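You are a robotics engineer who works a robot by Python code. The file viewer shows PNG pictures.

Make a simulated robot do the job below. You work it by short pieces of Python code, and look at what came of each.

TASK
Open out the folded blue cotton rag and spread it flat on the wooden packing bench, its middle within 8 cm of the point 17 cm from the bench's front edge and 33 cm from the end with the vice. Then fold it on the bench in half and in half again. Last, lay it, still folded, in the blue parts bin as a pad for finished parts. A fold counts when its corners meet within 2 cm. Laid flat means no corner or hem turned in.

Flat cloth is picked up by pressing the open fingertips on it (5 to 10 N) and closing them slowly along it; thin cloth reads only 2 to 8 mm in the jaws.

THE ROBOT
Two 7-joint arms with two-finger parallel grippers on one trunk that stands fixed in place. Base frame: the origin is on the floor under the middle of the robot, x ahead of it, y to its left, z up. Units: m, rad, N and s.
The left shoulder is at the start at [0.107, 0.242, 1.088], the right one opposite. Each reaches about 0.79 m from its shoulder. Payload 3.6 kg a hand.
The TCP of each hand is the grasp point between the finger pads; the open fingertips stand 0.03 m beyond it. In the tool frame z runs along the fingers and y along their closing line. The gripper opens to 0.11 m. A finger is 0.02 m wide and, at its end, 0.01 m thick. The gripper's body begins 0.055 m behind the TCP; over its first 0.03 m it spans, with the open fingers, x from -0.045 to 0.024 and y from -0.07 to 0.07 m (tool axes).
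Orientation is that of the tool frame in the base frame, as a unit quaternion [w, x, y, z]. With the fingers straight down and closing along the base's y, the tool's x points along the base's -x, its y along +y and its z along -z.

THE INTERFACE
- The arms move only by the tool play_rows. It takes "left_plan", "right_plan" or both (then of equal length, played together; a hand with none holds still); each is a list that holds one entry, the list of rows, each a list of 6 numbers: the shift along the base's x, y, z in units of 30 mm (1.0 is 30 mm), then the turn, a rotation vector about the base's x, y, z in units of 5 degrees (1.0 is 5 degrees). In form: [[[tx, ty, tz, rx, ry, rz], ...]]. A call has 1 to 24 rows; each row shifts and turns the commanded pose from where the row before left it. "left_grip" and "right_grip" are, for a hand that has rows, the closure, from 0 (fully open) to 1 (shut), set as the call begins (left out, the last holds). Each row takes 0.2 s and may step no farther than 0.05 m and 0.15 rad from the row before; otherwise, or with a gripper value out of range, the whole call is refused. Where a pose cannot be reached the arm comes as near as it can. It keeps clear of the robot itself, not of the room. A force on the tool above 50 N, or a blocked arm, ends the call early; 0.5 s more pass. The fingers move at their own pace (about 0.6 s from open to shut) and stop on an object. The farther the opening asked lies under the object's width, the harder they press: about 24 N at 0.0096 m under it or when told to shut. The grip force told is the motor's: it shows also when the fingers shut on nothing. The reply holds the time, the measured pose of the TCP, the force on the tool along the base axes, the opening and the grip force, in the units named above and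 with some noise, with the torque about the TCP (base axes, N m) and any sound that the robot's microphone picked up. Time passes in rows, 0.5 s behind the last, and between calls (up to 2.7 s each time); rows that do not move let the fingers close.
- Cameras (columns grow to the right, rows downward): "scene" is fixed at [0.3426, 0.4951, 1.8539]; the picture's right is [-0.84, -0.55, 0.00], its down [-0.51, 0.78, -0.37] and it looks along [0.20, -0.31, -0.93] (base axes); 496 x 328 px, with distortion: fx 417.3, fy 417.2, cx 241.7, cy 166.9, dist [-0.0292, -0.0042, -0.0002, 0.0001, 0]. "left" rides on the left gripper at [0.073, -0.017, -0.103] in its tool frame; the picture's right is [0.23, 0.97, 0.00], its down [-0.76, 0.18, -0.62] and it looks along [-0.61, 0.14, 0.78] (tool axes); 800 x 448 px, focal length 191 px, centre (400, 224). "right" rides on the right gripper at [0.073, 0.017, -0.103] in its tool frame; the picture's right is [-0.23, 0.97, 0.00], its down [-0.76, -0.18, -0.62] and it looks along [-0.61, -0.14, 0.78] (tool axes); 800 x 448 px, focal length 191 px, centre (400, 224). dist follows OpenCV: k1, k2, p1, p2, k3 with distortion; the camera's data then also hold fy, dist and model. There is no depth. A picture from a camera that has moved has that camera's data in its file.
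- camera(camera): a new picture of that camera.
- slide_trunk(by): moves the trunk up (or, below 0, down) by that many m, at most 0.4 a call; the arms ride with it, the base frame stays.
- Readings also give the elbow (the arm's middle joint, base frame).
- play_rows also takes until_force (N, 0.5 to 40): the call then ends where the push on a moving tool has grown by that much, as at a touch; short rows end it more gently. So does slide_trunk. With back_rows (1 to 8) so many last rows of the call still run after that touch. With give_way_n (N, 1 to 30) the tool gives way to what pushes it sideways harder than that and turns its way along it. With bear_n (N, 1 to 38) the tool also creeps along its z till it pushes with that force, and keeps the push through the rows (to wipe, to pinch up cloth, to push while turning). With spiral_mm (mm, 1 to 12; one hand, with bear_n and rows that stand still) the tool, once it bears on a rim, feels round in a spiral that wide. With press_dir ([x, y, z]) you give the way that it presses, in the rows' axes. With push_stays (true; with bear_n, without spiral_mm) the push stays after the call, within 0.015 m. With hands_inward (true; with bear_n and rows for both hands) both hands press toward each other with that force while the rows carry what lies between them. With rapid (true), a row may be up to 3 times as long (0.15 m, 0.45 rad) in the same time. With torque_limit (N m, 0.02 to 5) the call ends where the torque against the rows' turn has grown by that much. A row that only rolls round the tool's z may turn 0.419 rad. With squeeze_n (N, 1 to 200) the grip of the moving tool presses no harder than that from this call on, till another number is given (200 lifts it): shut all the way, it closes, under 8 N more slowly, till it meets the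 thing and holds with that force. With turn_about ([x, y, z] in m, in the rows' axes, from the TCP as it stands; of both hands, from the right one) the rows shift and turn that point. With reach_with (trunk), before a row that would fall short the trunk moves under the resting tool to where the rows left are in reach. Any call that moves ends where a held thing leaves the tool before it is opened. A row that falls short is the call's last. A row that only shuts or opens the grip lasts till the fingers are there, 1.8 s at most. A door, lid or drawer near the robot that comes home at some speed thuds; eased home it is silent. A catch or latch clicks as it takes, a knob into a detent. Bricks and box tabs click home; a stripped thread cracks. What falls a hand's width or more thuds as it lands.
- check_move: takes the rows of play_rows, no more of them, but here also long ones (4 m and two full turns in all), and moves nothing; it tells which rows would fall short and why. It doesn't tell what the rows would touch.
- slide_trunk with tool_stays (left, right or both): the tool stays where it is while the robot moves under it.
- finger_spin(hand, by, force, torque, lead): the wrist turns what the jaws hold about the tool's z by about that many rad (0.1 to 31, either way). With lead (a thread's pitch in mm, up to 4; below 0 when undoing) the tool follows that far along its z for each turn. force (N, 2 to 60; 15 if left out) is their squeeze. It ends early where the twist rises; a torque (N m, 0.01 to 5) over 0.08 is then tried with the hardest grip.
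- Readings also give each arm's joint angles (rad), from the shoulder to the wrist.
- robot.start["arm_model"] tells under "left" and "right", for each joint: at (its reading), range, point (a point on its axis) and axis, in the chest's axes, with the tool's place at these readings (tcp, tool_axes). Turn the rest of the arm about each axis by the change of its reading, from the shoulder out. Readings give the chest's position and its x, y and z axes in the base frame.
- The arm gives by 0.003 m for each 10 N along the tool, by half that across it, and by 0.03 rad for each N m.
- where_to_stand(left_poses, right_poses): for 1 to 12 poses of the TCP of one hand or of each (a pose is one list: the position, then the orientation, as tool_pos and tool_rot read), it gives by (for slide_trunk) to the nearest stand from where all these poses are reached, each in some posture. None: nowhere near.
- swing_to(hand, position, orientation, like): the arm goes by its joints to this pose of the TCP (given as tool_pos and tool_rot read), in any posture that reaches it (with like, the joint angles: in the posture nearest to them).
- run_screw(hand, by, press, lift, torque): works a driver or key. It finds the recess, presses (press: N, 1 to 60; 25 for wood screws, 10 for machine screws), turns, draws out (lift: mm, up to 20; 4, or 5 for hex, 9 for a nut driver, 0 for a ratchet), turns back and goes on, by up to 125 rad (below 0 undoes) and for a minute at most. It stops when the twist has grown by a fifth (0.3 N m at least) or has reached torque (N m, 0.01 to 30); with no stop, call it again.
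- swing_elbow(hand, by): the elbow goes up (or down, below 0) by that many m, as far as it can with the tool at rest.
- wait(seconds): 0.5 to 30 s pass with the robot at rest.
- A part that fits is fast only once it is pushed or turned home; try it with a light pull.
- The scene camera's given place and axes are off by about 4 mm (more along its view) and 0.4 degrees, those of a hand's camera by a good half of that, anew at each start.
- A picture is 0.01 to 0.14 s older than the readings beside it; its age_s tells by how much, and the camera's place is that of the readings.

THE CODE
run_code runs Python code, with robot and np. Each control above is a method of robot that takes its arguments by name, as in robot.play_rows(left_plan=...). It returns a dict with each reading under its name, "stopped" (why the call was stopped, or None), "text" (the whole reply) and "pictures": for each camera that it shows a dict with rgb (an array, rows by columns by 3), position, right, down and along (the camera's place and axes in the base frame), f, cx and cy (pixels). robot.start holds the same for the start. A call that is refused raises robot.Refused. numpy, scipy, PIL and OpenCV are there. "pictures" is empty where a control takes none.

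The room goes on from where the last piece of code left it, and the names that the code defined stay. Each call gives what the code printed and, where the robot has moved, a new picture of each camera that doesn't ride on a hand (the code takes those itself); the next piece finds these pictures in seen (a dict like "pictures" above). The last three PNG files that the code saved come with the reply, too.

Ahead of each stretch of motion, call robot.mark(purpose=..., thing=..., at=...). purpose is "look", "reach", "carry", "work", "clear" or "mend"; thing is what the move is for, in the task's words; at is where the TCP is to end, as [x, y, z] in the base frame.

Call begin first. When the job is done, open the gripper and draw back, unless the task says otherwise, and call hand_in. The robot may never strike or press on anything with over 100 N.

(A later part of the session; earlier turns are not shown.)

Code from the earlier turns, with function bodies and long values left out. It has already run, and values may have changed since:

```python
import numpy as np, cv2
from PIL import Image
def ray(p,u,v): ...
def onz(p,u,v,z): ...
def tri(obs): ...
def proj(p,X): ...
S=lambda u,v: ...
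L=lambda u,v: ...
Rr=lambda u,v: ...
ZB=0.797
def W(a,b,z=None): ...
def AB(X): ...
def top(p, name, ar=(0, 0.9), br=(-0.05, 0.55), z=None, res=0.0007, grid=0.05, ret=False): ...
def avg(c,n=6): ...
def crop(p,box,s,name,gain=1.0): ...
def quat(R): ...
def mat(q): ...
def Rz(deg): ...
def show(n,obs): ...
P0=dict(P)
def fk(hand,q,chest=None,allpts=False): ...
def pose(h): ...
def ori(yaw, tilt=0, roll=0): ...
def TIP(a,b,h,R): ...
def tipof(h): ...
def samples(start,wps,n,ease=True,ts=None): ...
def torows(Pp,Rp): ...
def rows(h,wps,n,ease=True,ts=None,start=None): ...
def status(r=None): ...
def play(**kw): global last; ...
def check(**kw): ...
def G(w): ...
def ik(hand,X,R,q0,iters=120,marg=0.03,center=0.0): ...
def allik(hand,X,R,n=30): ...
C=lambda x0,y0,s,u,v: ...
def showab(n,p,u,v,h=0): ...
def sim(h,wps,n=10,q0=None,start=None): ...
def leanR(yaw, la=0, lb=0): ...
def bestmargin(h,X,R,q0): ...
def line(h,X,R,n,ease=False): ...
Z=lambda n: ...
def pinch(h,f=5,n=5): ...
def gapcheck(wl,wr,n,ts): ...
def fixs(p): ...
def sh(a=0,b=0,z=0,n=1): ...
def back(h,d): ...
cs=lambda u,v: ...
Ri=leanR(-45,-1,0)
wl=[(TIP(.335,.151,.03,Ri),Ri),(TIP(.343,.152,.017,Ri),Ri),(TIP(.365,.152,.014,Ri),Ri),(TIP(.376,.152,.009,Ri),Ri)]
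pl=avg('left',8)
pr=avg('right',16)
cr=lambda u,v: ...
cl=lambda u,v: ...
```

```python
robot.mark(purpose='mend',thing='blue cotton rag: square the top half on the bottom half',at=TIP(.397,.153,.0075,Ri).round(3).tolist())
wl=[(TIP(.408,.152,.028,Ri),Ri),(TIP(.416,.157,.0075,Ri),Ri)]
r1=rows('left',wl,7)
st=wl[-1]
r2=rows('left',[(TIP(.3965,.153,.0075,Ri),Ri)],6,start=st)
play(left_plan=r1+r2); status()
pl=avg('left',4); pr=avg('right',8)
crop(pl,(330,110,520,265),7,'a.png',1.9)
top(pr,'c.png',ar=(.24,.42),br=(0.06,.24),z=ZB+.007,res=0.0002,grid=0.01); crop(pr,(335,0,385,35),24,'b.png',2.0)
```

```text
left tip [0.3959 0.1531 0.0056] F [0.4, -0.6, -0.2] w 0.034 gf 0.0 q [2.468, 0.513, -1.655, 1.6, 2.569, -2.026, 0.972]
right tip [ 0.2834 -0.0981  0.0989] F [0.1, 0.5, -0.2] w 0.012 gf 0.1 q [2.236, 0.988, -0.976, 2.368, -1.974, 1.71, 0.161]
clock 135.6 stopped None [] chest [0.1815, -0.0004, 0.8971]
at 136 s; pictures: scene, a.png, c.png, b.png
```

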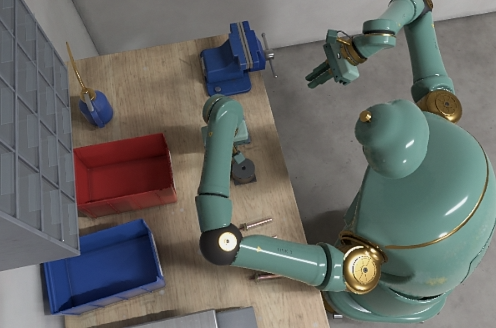

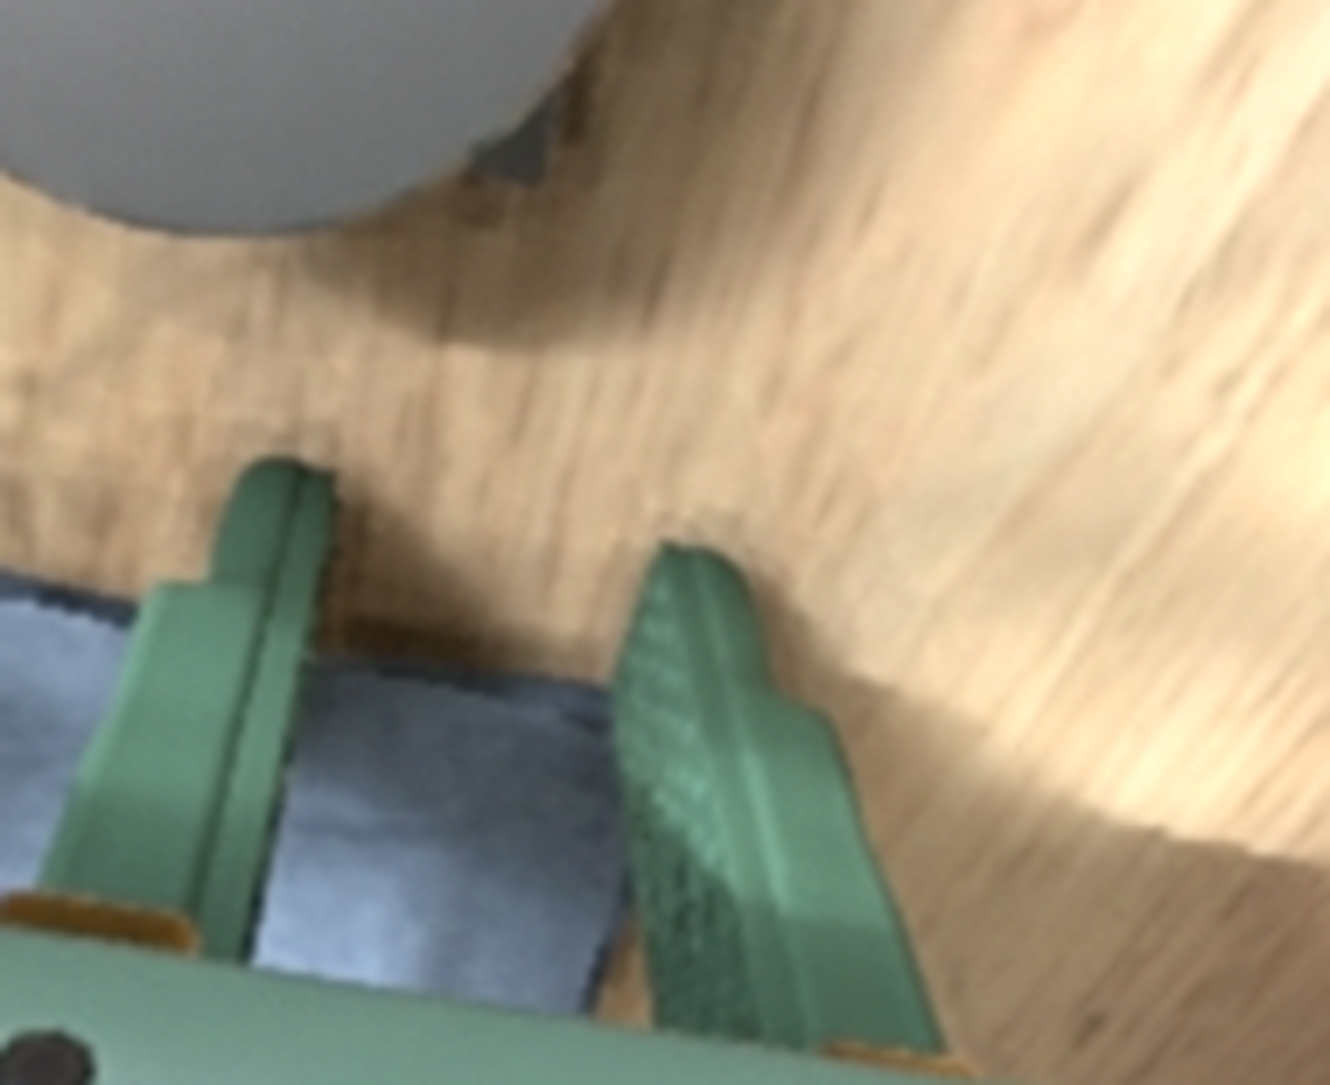

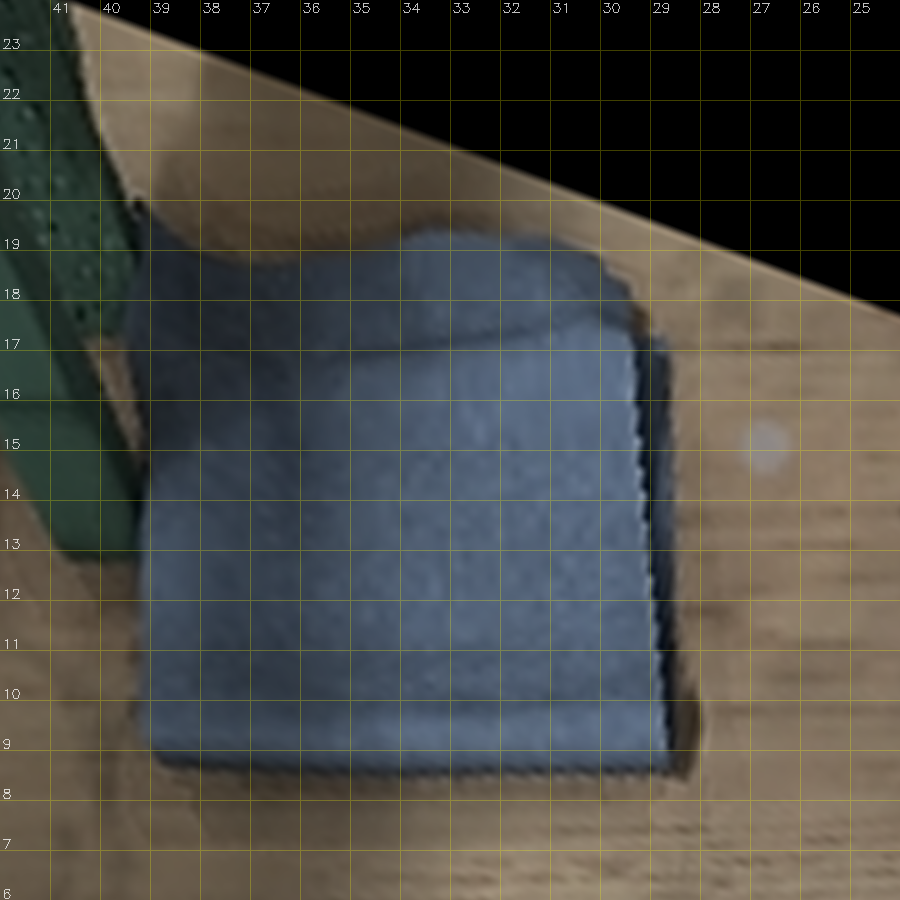

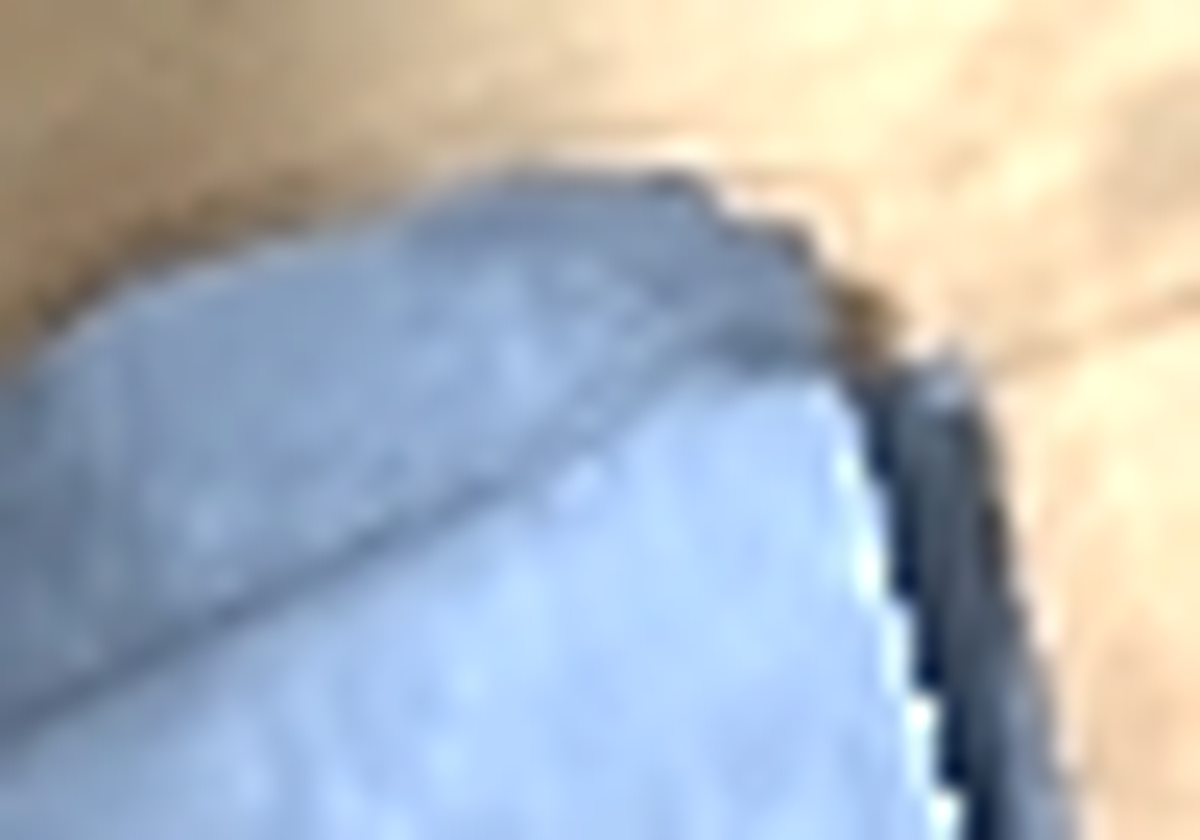

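```python
robot.mark(purpose='mend',thing='blue cotton rag: brush the top half onto the bottom corners',at=TIP(.364,.147,.009,Ri).round(3).tolist())
wl=[(TIP(.397,.154,.026,Ri),Ri),(TIP(.380,.155,.024,Ri),Ri),(TIP(.379,.155,.0098,Ri),Ri)]
play(left_plan=rows('left',wl,8)); status()
h0=tipof('left')[2]
play(left_plan=rows('left',[(TIP(.364,.149,.0088,Ri),Ri)],4)); status()
pr=avg('right',10)
top(pr,'c.png',ar=(.24,.42),br=(0.06,.24),z=ZB+.007,res=0.0002,grid=0.01); crop(pr,(335,0,385,35),24,'b.png',2.0)
pl=avg('left',4); crop(pl,(330,110,520,265),7,'a.png',1.9)
```

```text
left tip [0.3786 0.1546 0.0091] F [0.2, 0.1, -0.1] w 0.034 gf 0.1 q [2.463, 0.464, -1.651, 1.522, 2.567, -2.028, 0.955]
right tip [ 0.2835 -0.0981  0.099 ] F [-0.7, -0.1, 0.5] w 0.012 gf 0.1 q [2.236, 0.988, -0.974, 2.368, -1.974, 1.71, 0.161]
clock 137.6 stopped None [] chest [0.1814, -0.0002, 0.8971]
left tip [0.3638 0.1495 0.0091] F [-0.4, 0.5, 0.2] w 0.034 gf 0.1 q [2.459, 0.41, -1.653, 1.471, 2.559, -2.026, 0.955]
right tip [ 0.2835 -0.0981  0.099 ] F [0.6, -0.1, -0.1] w 0.012 gf 0.1 q [2.236, 0.988, -0.976, 2.368, -1.974, 1.71, 0.161]
clock 138.8 stopped None [] chest [0.1814, -0.0003, 0.8971]
at 139 s; pictures: scene, c.png, b.png, a.png
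```

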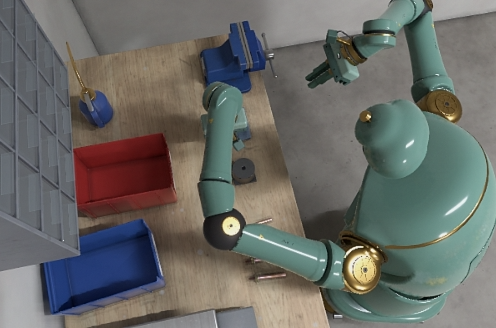

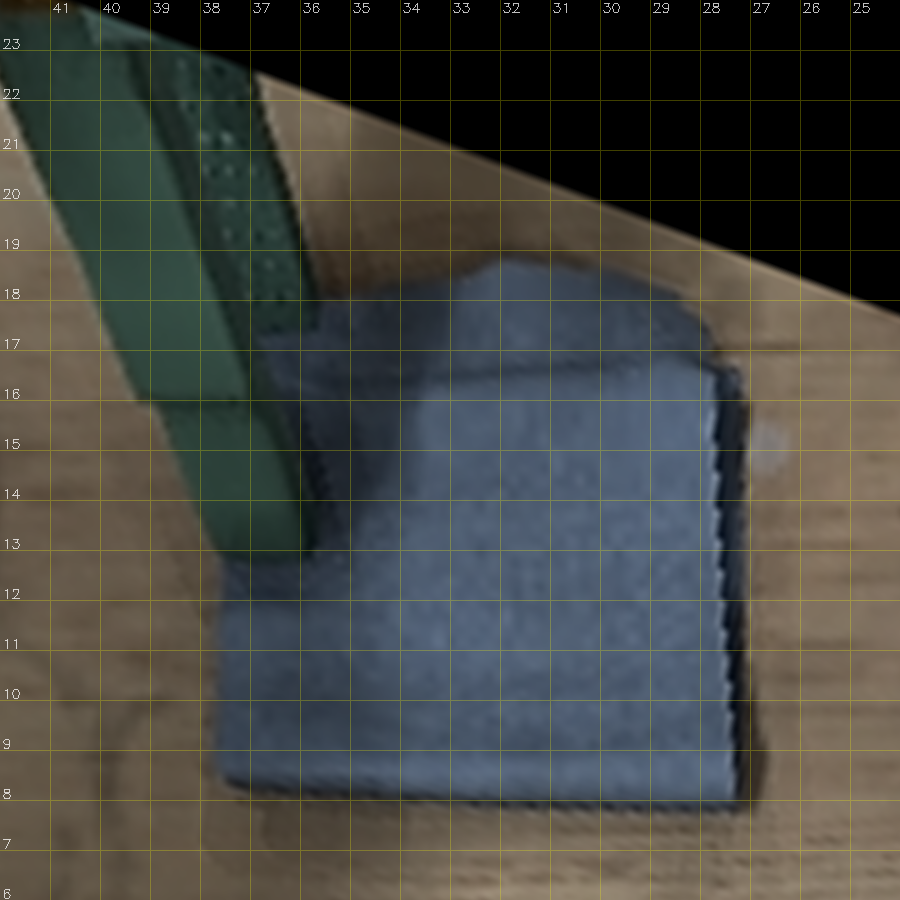

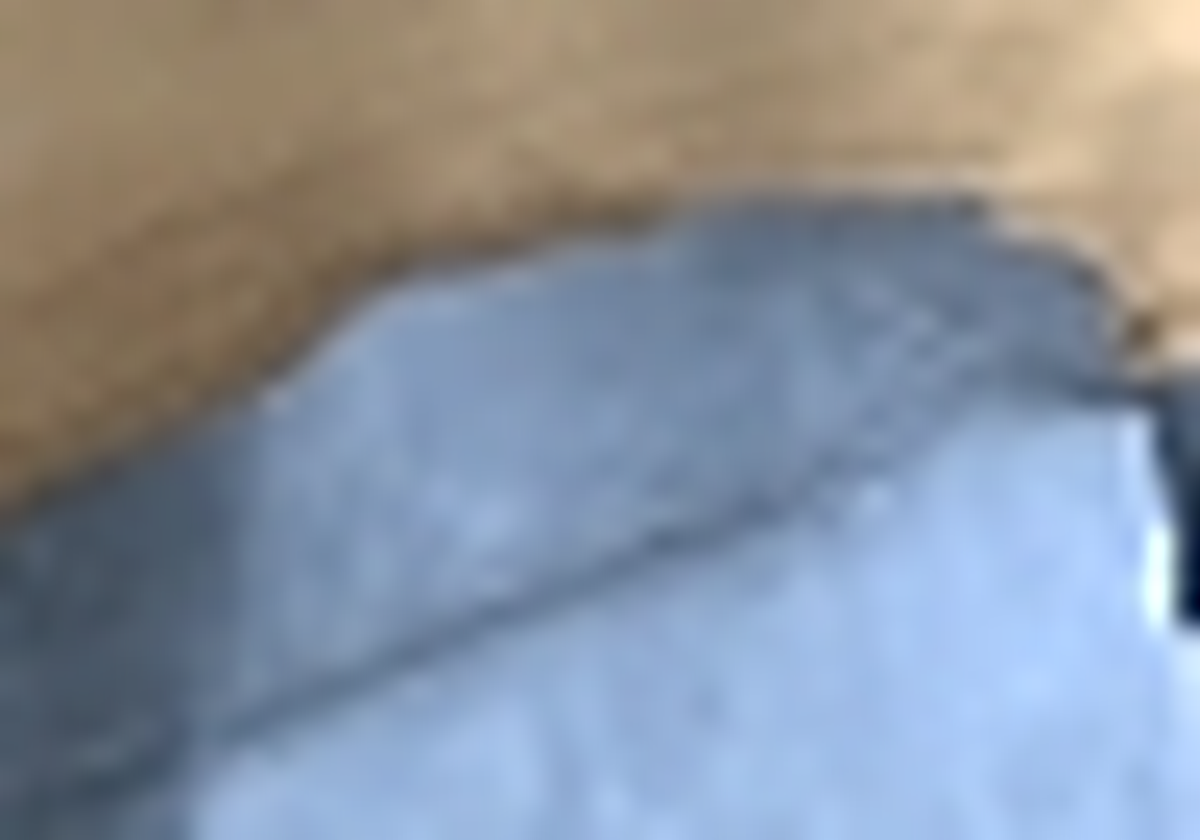

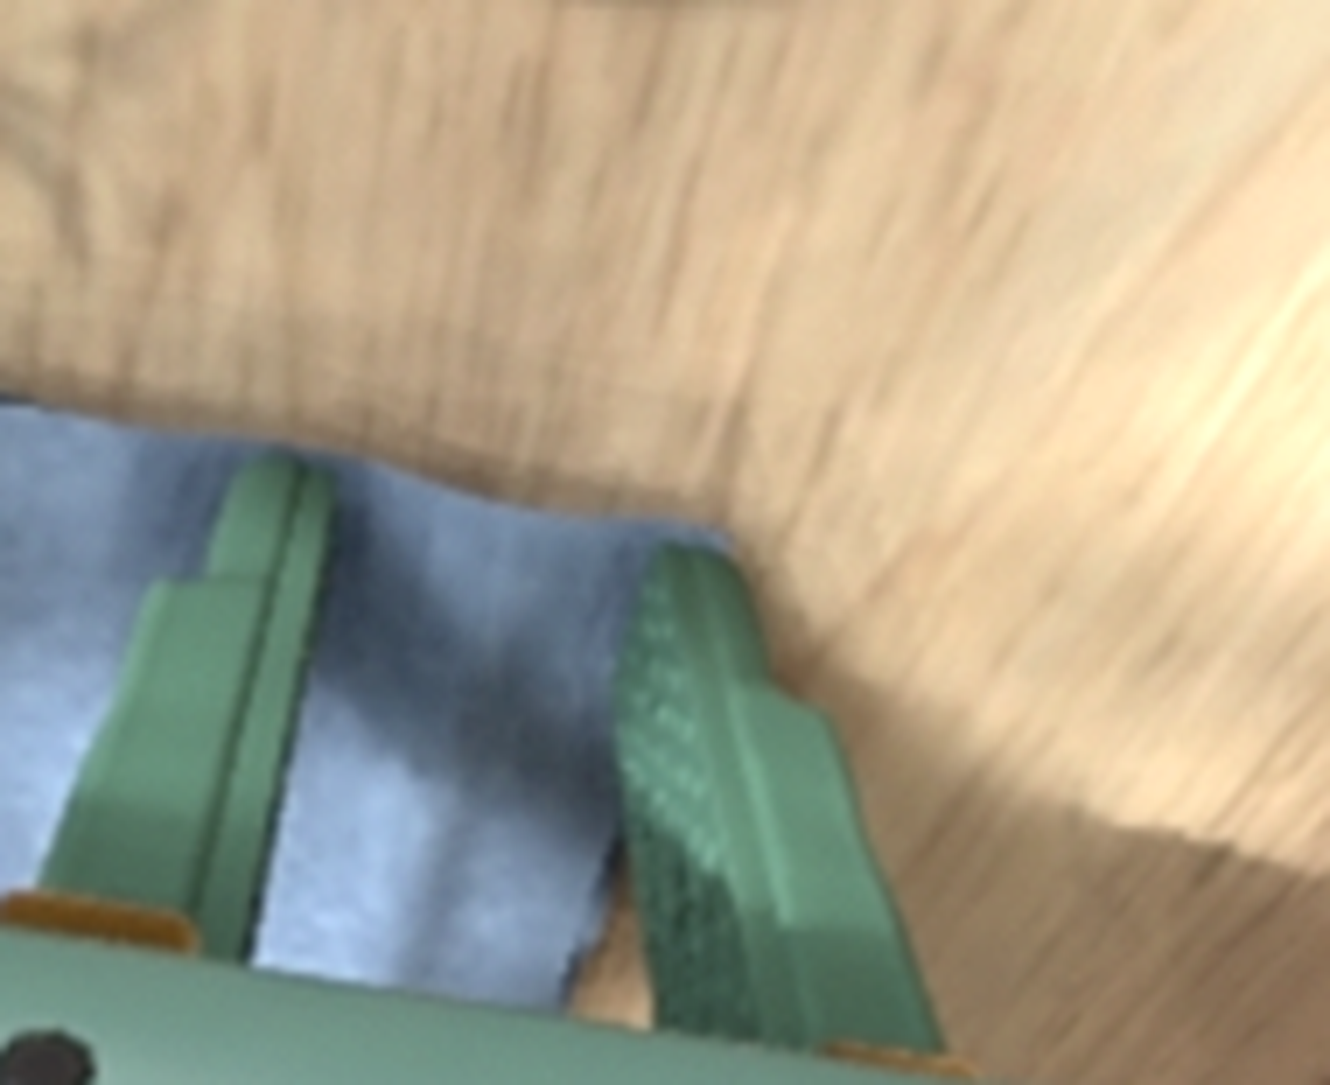

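```python
s0=fixs(P0['scene']); r0=P0['right']; l0=P0['left']
csb=lambda u,v:(s0,*C(30,120,6,u,v)); crb=lambda u,v:(r0,*C(530,60,5,u,v)); clb=lambda u,v:(l0,*C(310,170,6,u,v))
show('blue front-right top',[csb(680,595),crb(978,608),clb(672,468)])
show('blue back-right top',[csb(297,700),crb(1210,828)])
for n,uv in [('front-left top',(762,940)),('back-left top',(128,1162)),('back rim mid',(80,860)),('right rim at cabinet',(300,698)),('front-right top',(680,595))]: showab(n,*csb(*uv),.13)
for n,uv in [('floor back-left',(258,1120)),('floor back',(215,835)),('floor front-right',(708,690)),('floor right',(300,805)),('outer front-left',(808,992))]: showab(n,*csb(*uv),.006)
showab('front-right bottom R',*crb(618,485),.003); showab('front-left bottom R',*crb(1080,125),.003)
showab('front-right bottom L',*clb(657,257),.003); showab('front-left bottom L',*clb(960,72),.003)
show('front wall top right',[crb(830,515),clb(682,352)])
showab('back-right top R',*crb(1210,828),.13)
show('cabinet',[(s0,*C(0,0,3,203,195)),(r0,*C(0,0,2,1380,728))])
im=Image.fromarray(P0['scene']['rgb']).resize((496*4,328*4),Image.LANCZOS); im=np.array(im)
for h in ['left','right']:
    X=np.array(robot.start[h+'_tool_pos']);R=mat(robot.start[h+'_tool_rot'])
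    for pt,col in [([.073,-.017 if h=='left' else .017,-.103],(255,0,0)),([0,0,.03],(255,255,0)),([0,0,-.055],(0,255,255)),([0,0,-.135],(255,0,255))]:
        u,v=(proj(s0,X+R@np.array(pt))[0]+.5)*4; cv2.circle(im,(int(u),int(v)),3,col,-1)
Image.fromarray(im[0:330,1250:1700]).resize((1350,990),Image.LANCZOS).save('a.png')
Image.fromarray(im[720:1020,780:1200]).resize((1260,900),Image.LANCZOS).save('b.png')
```

```text
blue front-right top [0.655 0.414 0.926] ab [0.578 0.378] h 0.129 [0.001, 0.0008, 0.0009]
blue back-right top [0.748 0.522 0.952] ab [0.589 0.52 ] h 0.155 [0.0087, 0.0087]
front-left top [0.713  0.3644]
back-left top [0.7438 0.595 ]
back rim mid [0.6335 0.6073]
right rim at cabinet [0.5893 0.5229]
front-right top [0.5791 0.3776]
floor back-left [0.7223 0.5943]
floor back [0.6039 0.6044]
floor front-right [0.5851 0.3939]
floor right [0.5986 0.5684]
outer front-left [0.7175 0.3699]
front-right bottom R [0.5813 0.388 ]
front-left bottom R [0.7231 0.3701]
front-right bottom L [0.5804 0.3813]
front-left bottom L [0.7174 0.3665]
front wall top right [0.645 0.419 0.874] ab [0.588 0.374] h 0.077 [0.0008, 0.0008]
back-right top R [0.5991 0.5944]
cabinet [0.886 0.281 1.139] ab [0.32  0.446] h 0.342 [0.0257, 0.0257]
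at 139 s; pictures: a.png, b.png
```

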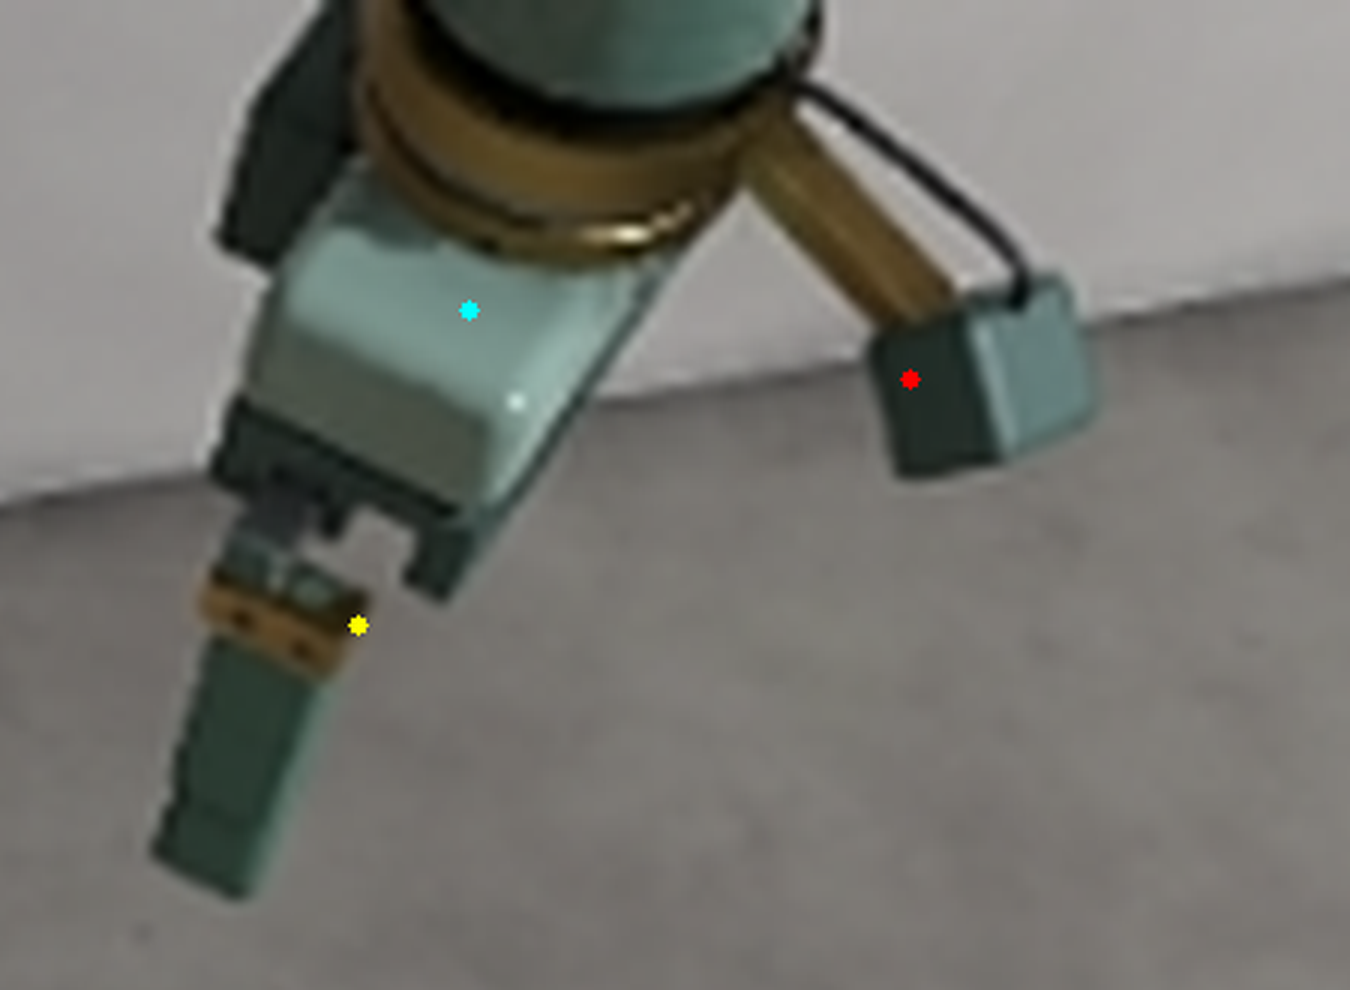

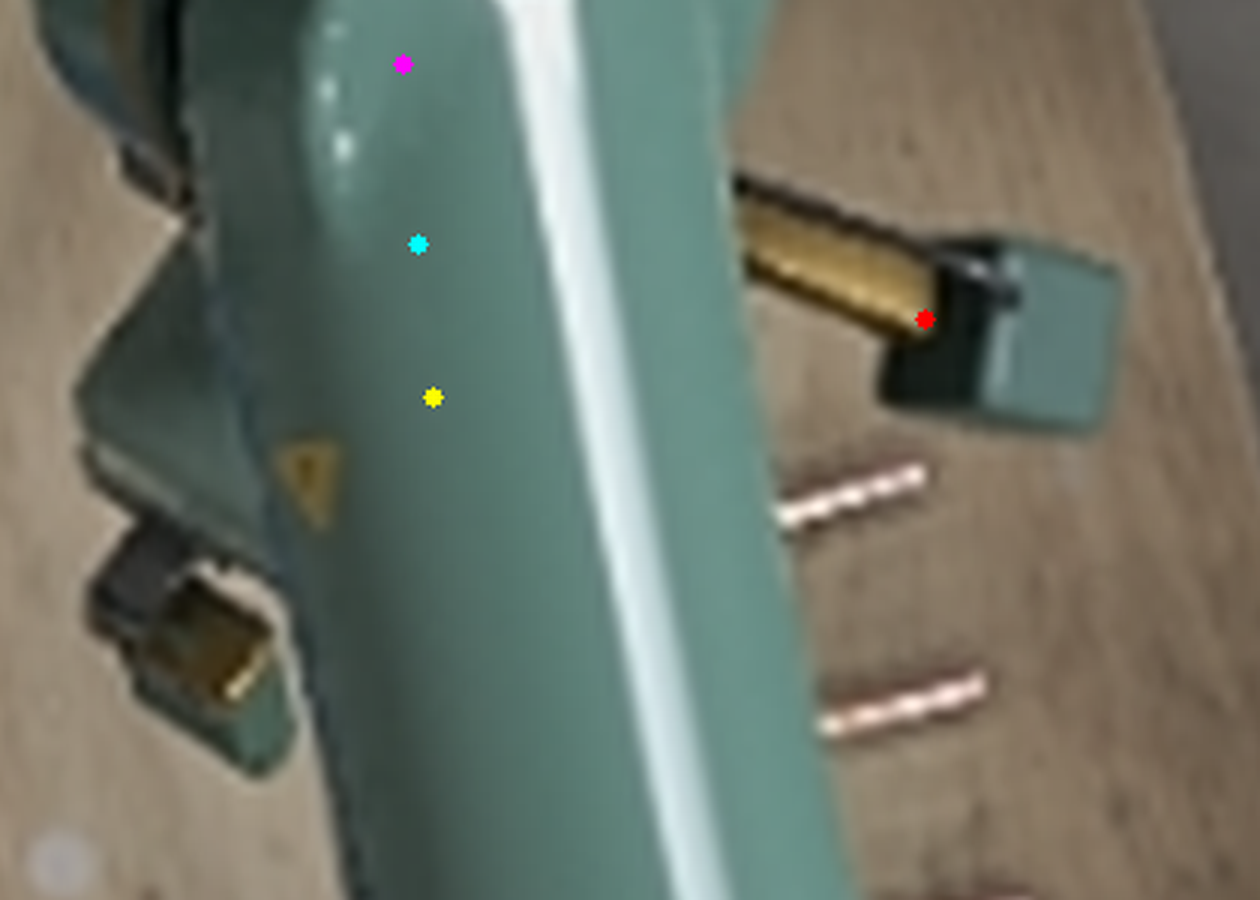

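```python
status()
import inspect
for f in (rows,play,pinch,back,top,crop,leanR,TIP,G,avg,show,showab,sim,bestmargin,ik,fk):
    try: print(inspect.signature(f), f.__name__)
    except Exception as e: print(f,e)
ps=fixs(avg('scene',4))
pl=avg('left',4)
from PIL import Image
Image.fromarray(np.clip(ps['rgb'],0,255).astype(np.uint8)).resize((1488,984),Image.BICUBIC).save('s.png')
Image.fromarray(np.clip(pl['rgb'],0,255).astype(np.uint8)).resize((1600,896),Image.BICUBIC).save('l.png')
```

```text
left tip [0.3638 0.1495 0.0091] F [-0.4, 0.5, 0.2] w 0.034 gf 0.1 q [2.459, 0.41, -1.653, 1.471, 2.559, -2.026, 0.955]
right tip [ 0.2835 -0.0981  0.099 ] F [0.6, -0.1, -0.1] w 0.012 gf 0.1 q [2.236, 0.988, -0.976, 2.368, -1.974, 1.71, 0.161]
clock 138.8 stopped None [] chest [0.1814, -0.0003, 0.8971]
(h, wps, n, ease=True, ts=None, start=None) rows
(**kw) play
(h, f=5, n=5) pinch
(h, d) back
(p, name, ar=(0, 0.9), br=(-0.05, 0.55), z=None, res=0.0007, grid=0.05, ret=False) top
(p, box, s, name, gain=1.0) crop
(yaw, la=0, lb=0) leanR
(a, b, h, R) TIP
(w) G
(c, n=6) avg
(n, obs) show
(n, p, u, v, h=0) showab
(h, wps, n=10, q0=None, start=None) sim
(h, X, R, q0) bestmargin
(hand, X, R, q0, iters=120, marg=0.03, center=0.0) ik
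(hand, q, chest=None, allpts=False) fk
at 139 s; pictures: s.png, l.png
```

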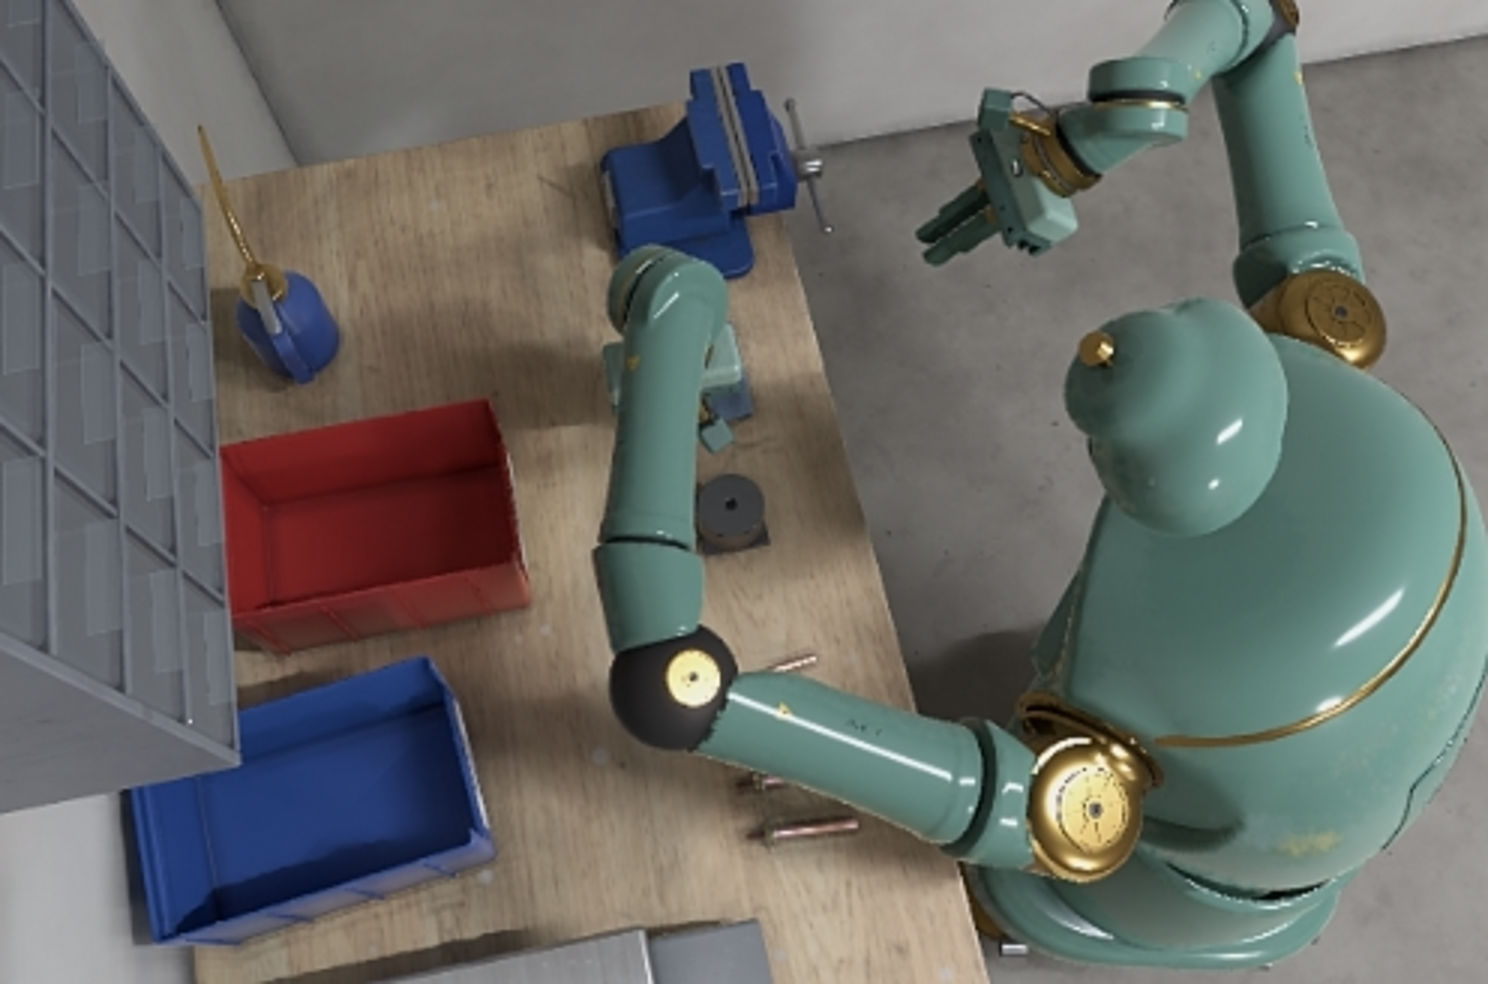

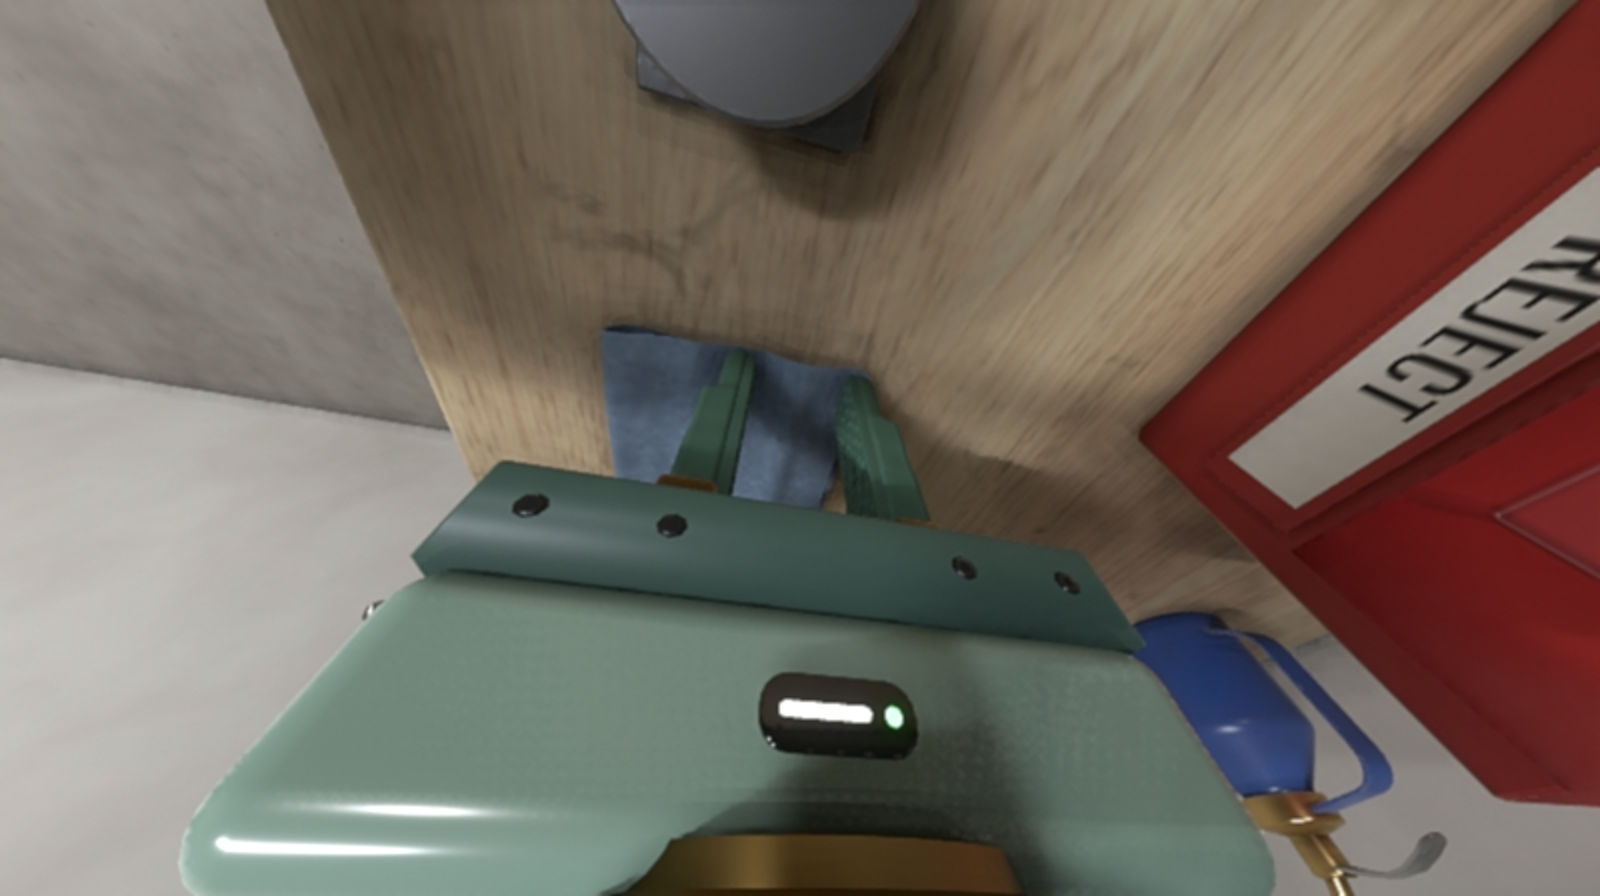

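```python
R=leanR(-45)
wp=[(TIP(.362,.148,.028,R),R),(TIP(.328,.112,.052,R),R)]
rw=rows('left',wp,7)
c=check(left_plan=rw); print(c['text'][:300])
if 'short' not in c['text']:
    robot.mark(purpose='clear',thing='blue cotton rag, folded twice',at=[float(x) for x in wp[-1][0]])
    play(left_plan=np.vstack([np.array(rw),np.array(Z(5))]).tolist())
    status()
    pl=avg('left',6); pr=avg('right',6)
    crop(pl,(270,110,510,270),6,'l.png',1.6)
    top(pl,'t.png',ar=(.24,.42),br=(.04,.22),z=ZB+.007 if False else None,res=.0002,grid=.01)
    crop(pr,(270,0,420,100),9,'r.png',1.6)
```

```text
check: every row is in reach
every row is in reach
left tip [0.3286 0.1105 0.0528] F [-0.4, 0.0, 0.5] w 0.034 gf 0.0 q [2.545, 0.229, -1.663, 1.281, 2.705, -2.105, 0.988]
right tip [ 0.2834 -0.0981  0.0989] F [0.1, -0.2, 0.2] w 0.012 gf 0.0 q [2.236, 0.988, -0.974, 2.368, -1.974, 1.71, 0.161]
clock 141.3 stopped None [] chest [0.1814, -0.0003, 0.8971]
at 141 s; pictures: scene, l.png, t.png, r.png
```

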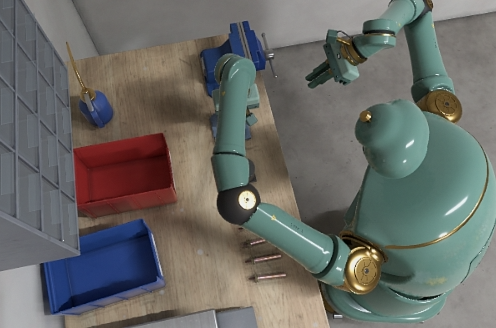

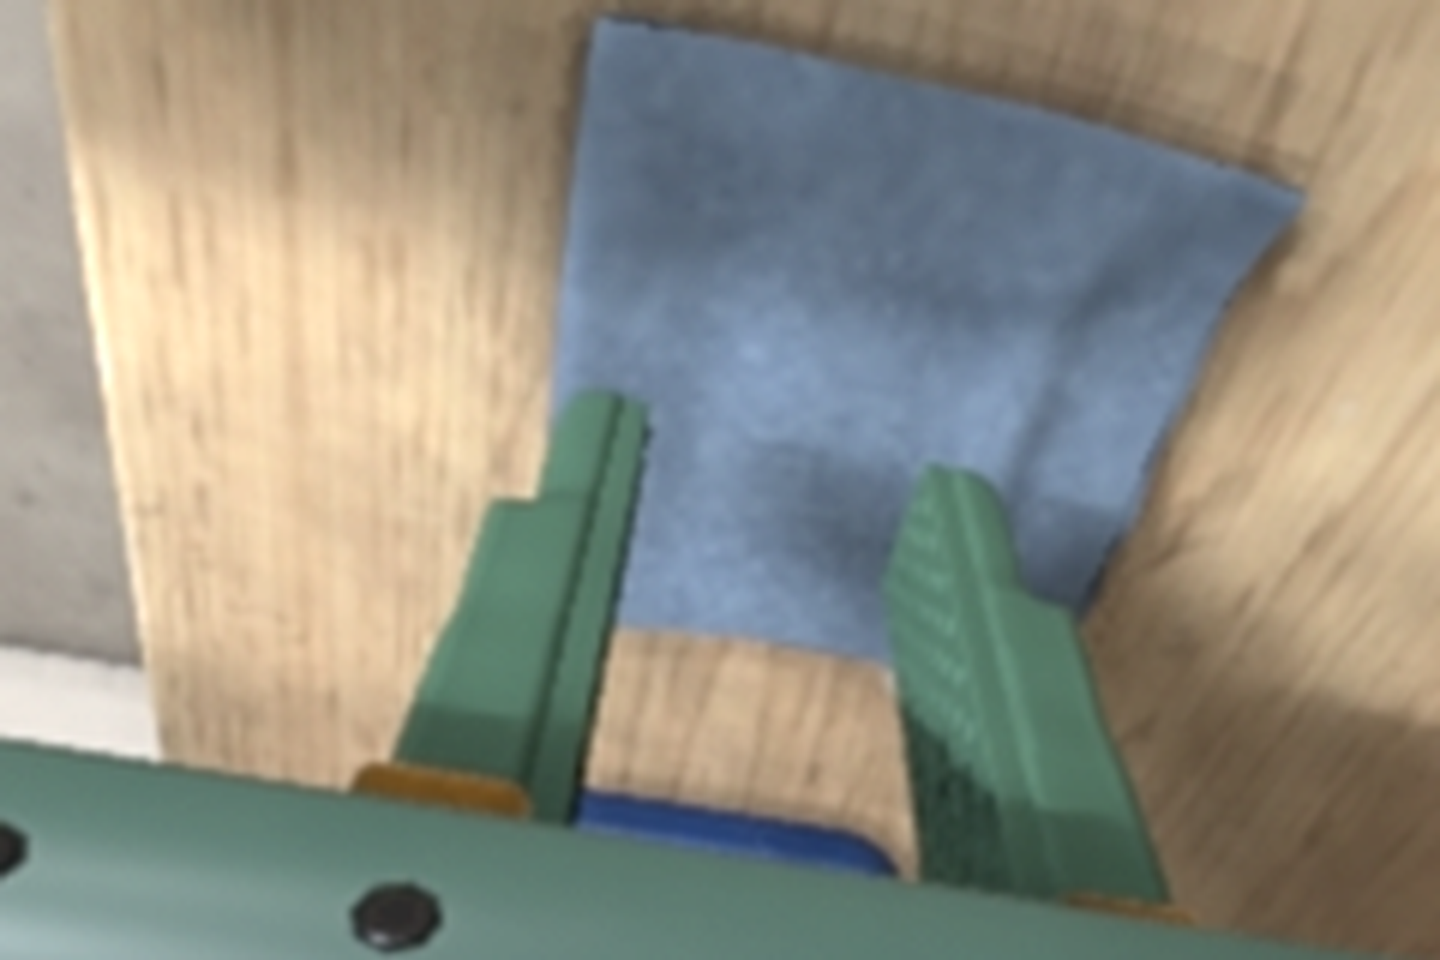

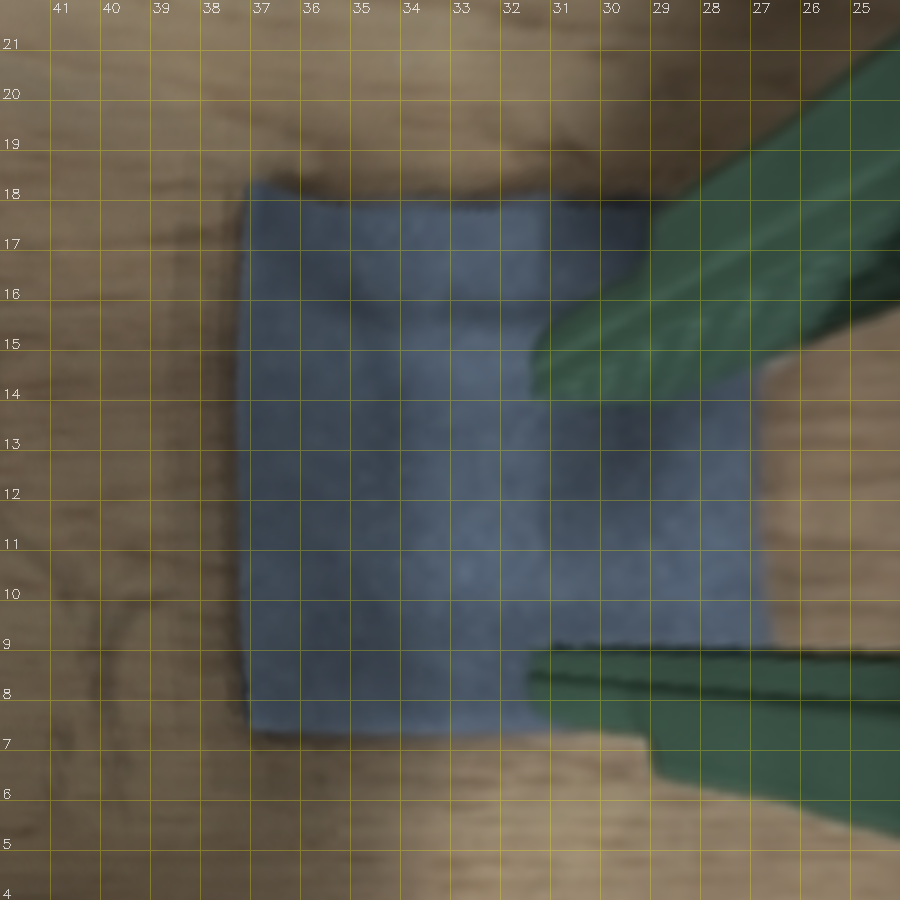

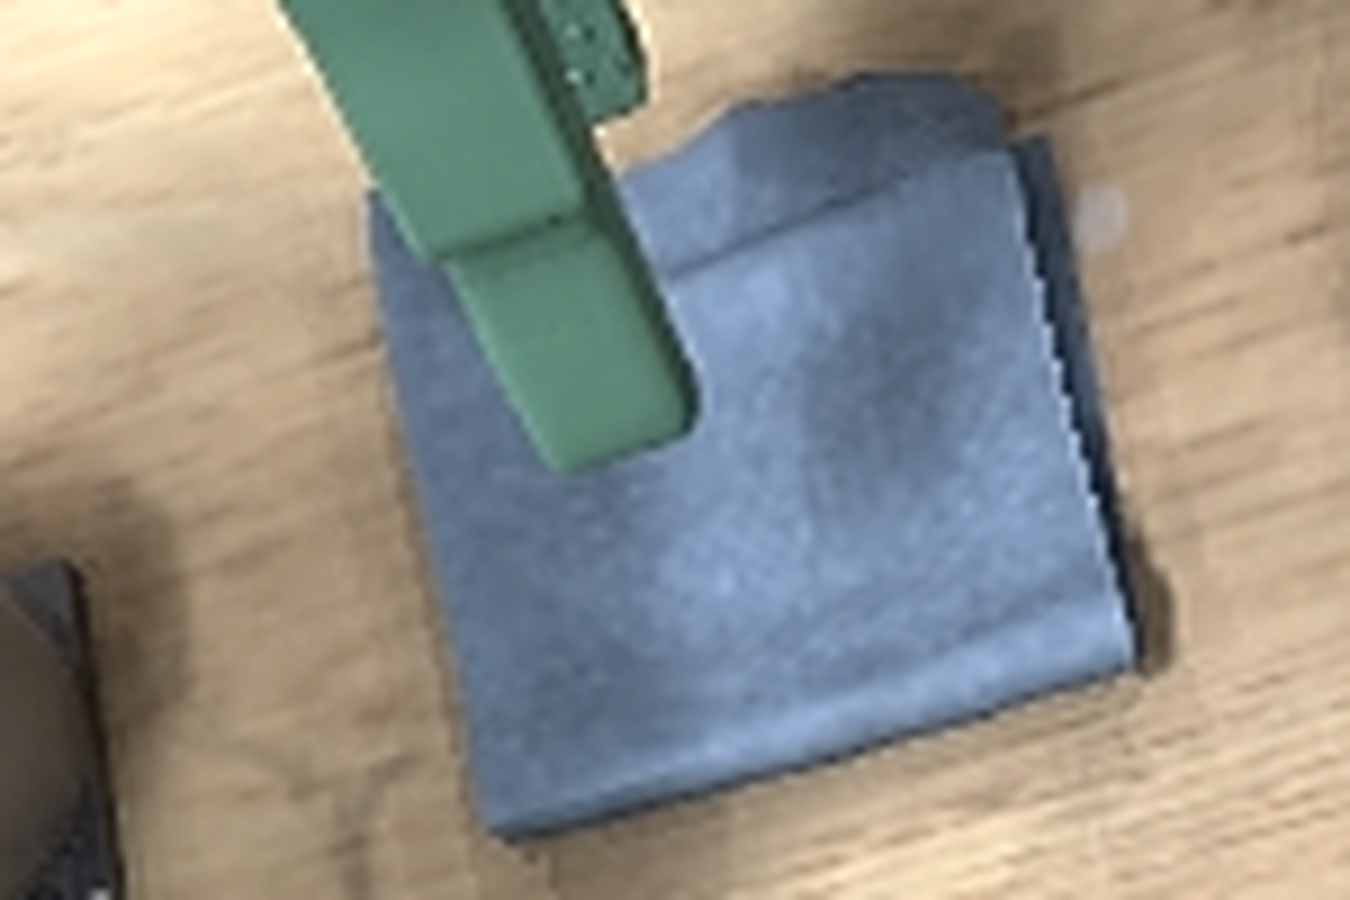

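```python
pr=avg('right',16)
crop(pr,(350,0,400,35),26,'r.png',1.7)
for nm,(u,v),h in [('bottom corner',(1040,138),.004),('top far',(955,75),.010),('top far b',(1000,110),.010),('ridge',(1012,150),.016),('near -a',(1135,665),.008),('near +a',(500,840),.006),('far +a',(370,185),.008)]:
    showab(nm,pr,*C(270,0,9,u,v),h)
print(robot.start['arm_model']['left'])
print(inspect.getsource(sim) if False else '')
```

```text
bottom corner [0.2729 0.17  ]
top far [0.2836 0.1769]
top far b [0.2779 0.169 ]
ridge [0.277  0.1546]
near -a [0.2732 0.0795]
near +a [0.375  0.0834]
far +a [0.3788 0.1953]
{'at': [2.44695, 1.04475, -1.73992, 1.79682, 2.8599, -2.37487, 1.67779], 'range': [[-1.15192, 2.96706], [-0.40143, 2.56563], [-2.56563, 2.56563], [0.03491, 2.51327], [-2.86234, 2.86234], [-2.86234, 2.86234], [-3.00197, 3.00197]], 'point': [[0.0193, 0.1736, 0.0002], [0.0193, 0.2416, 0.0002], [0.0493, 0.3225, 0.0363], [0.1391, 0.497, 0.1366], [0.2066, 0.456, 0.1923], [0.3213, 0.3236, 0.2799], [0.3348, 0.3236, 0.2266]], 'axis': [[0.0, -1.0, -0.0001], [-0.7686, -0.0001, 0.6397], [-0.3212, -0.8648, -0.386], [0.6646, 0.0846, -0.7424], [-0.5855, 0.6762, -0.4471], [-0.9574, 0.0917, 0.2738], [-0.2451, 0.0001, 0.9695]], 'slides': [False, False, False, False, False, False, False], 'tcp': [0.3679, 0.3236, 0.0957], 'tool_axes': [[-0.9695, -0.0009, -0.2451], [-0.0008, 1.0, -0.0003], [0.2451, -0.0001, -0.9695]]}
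at 141 s; pictures: r.png
```

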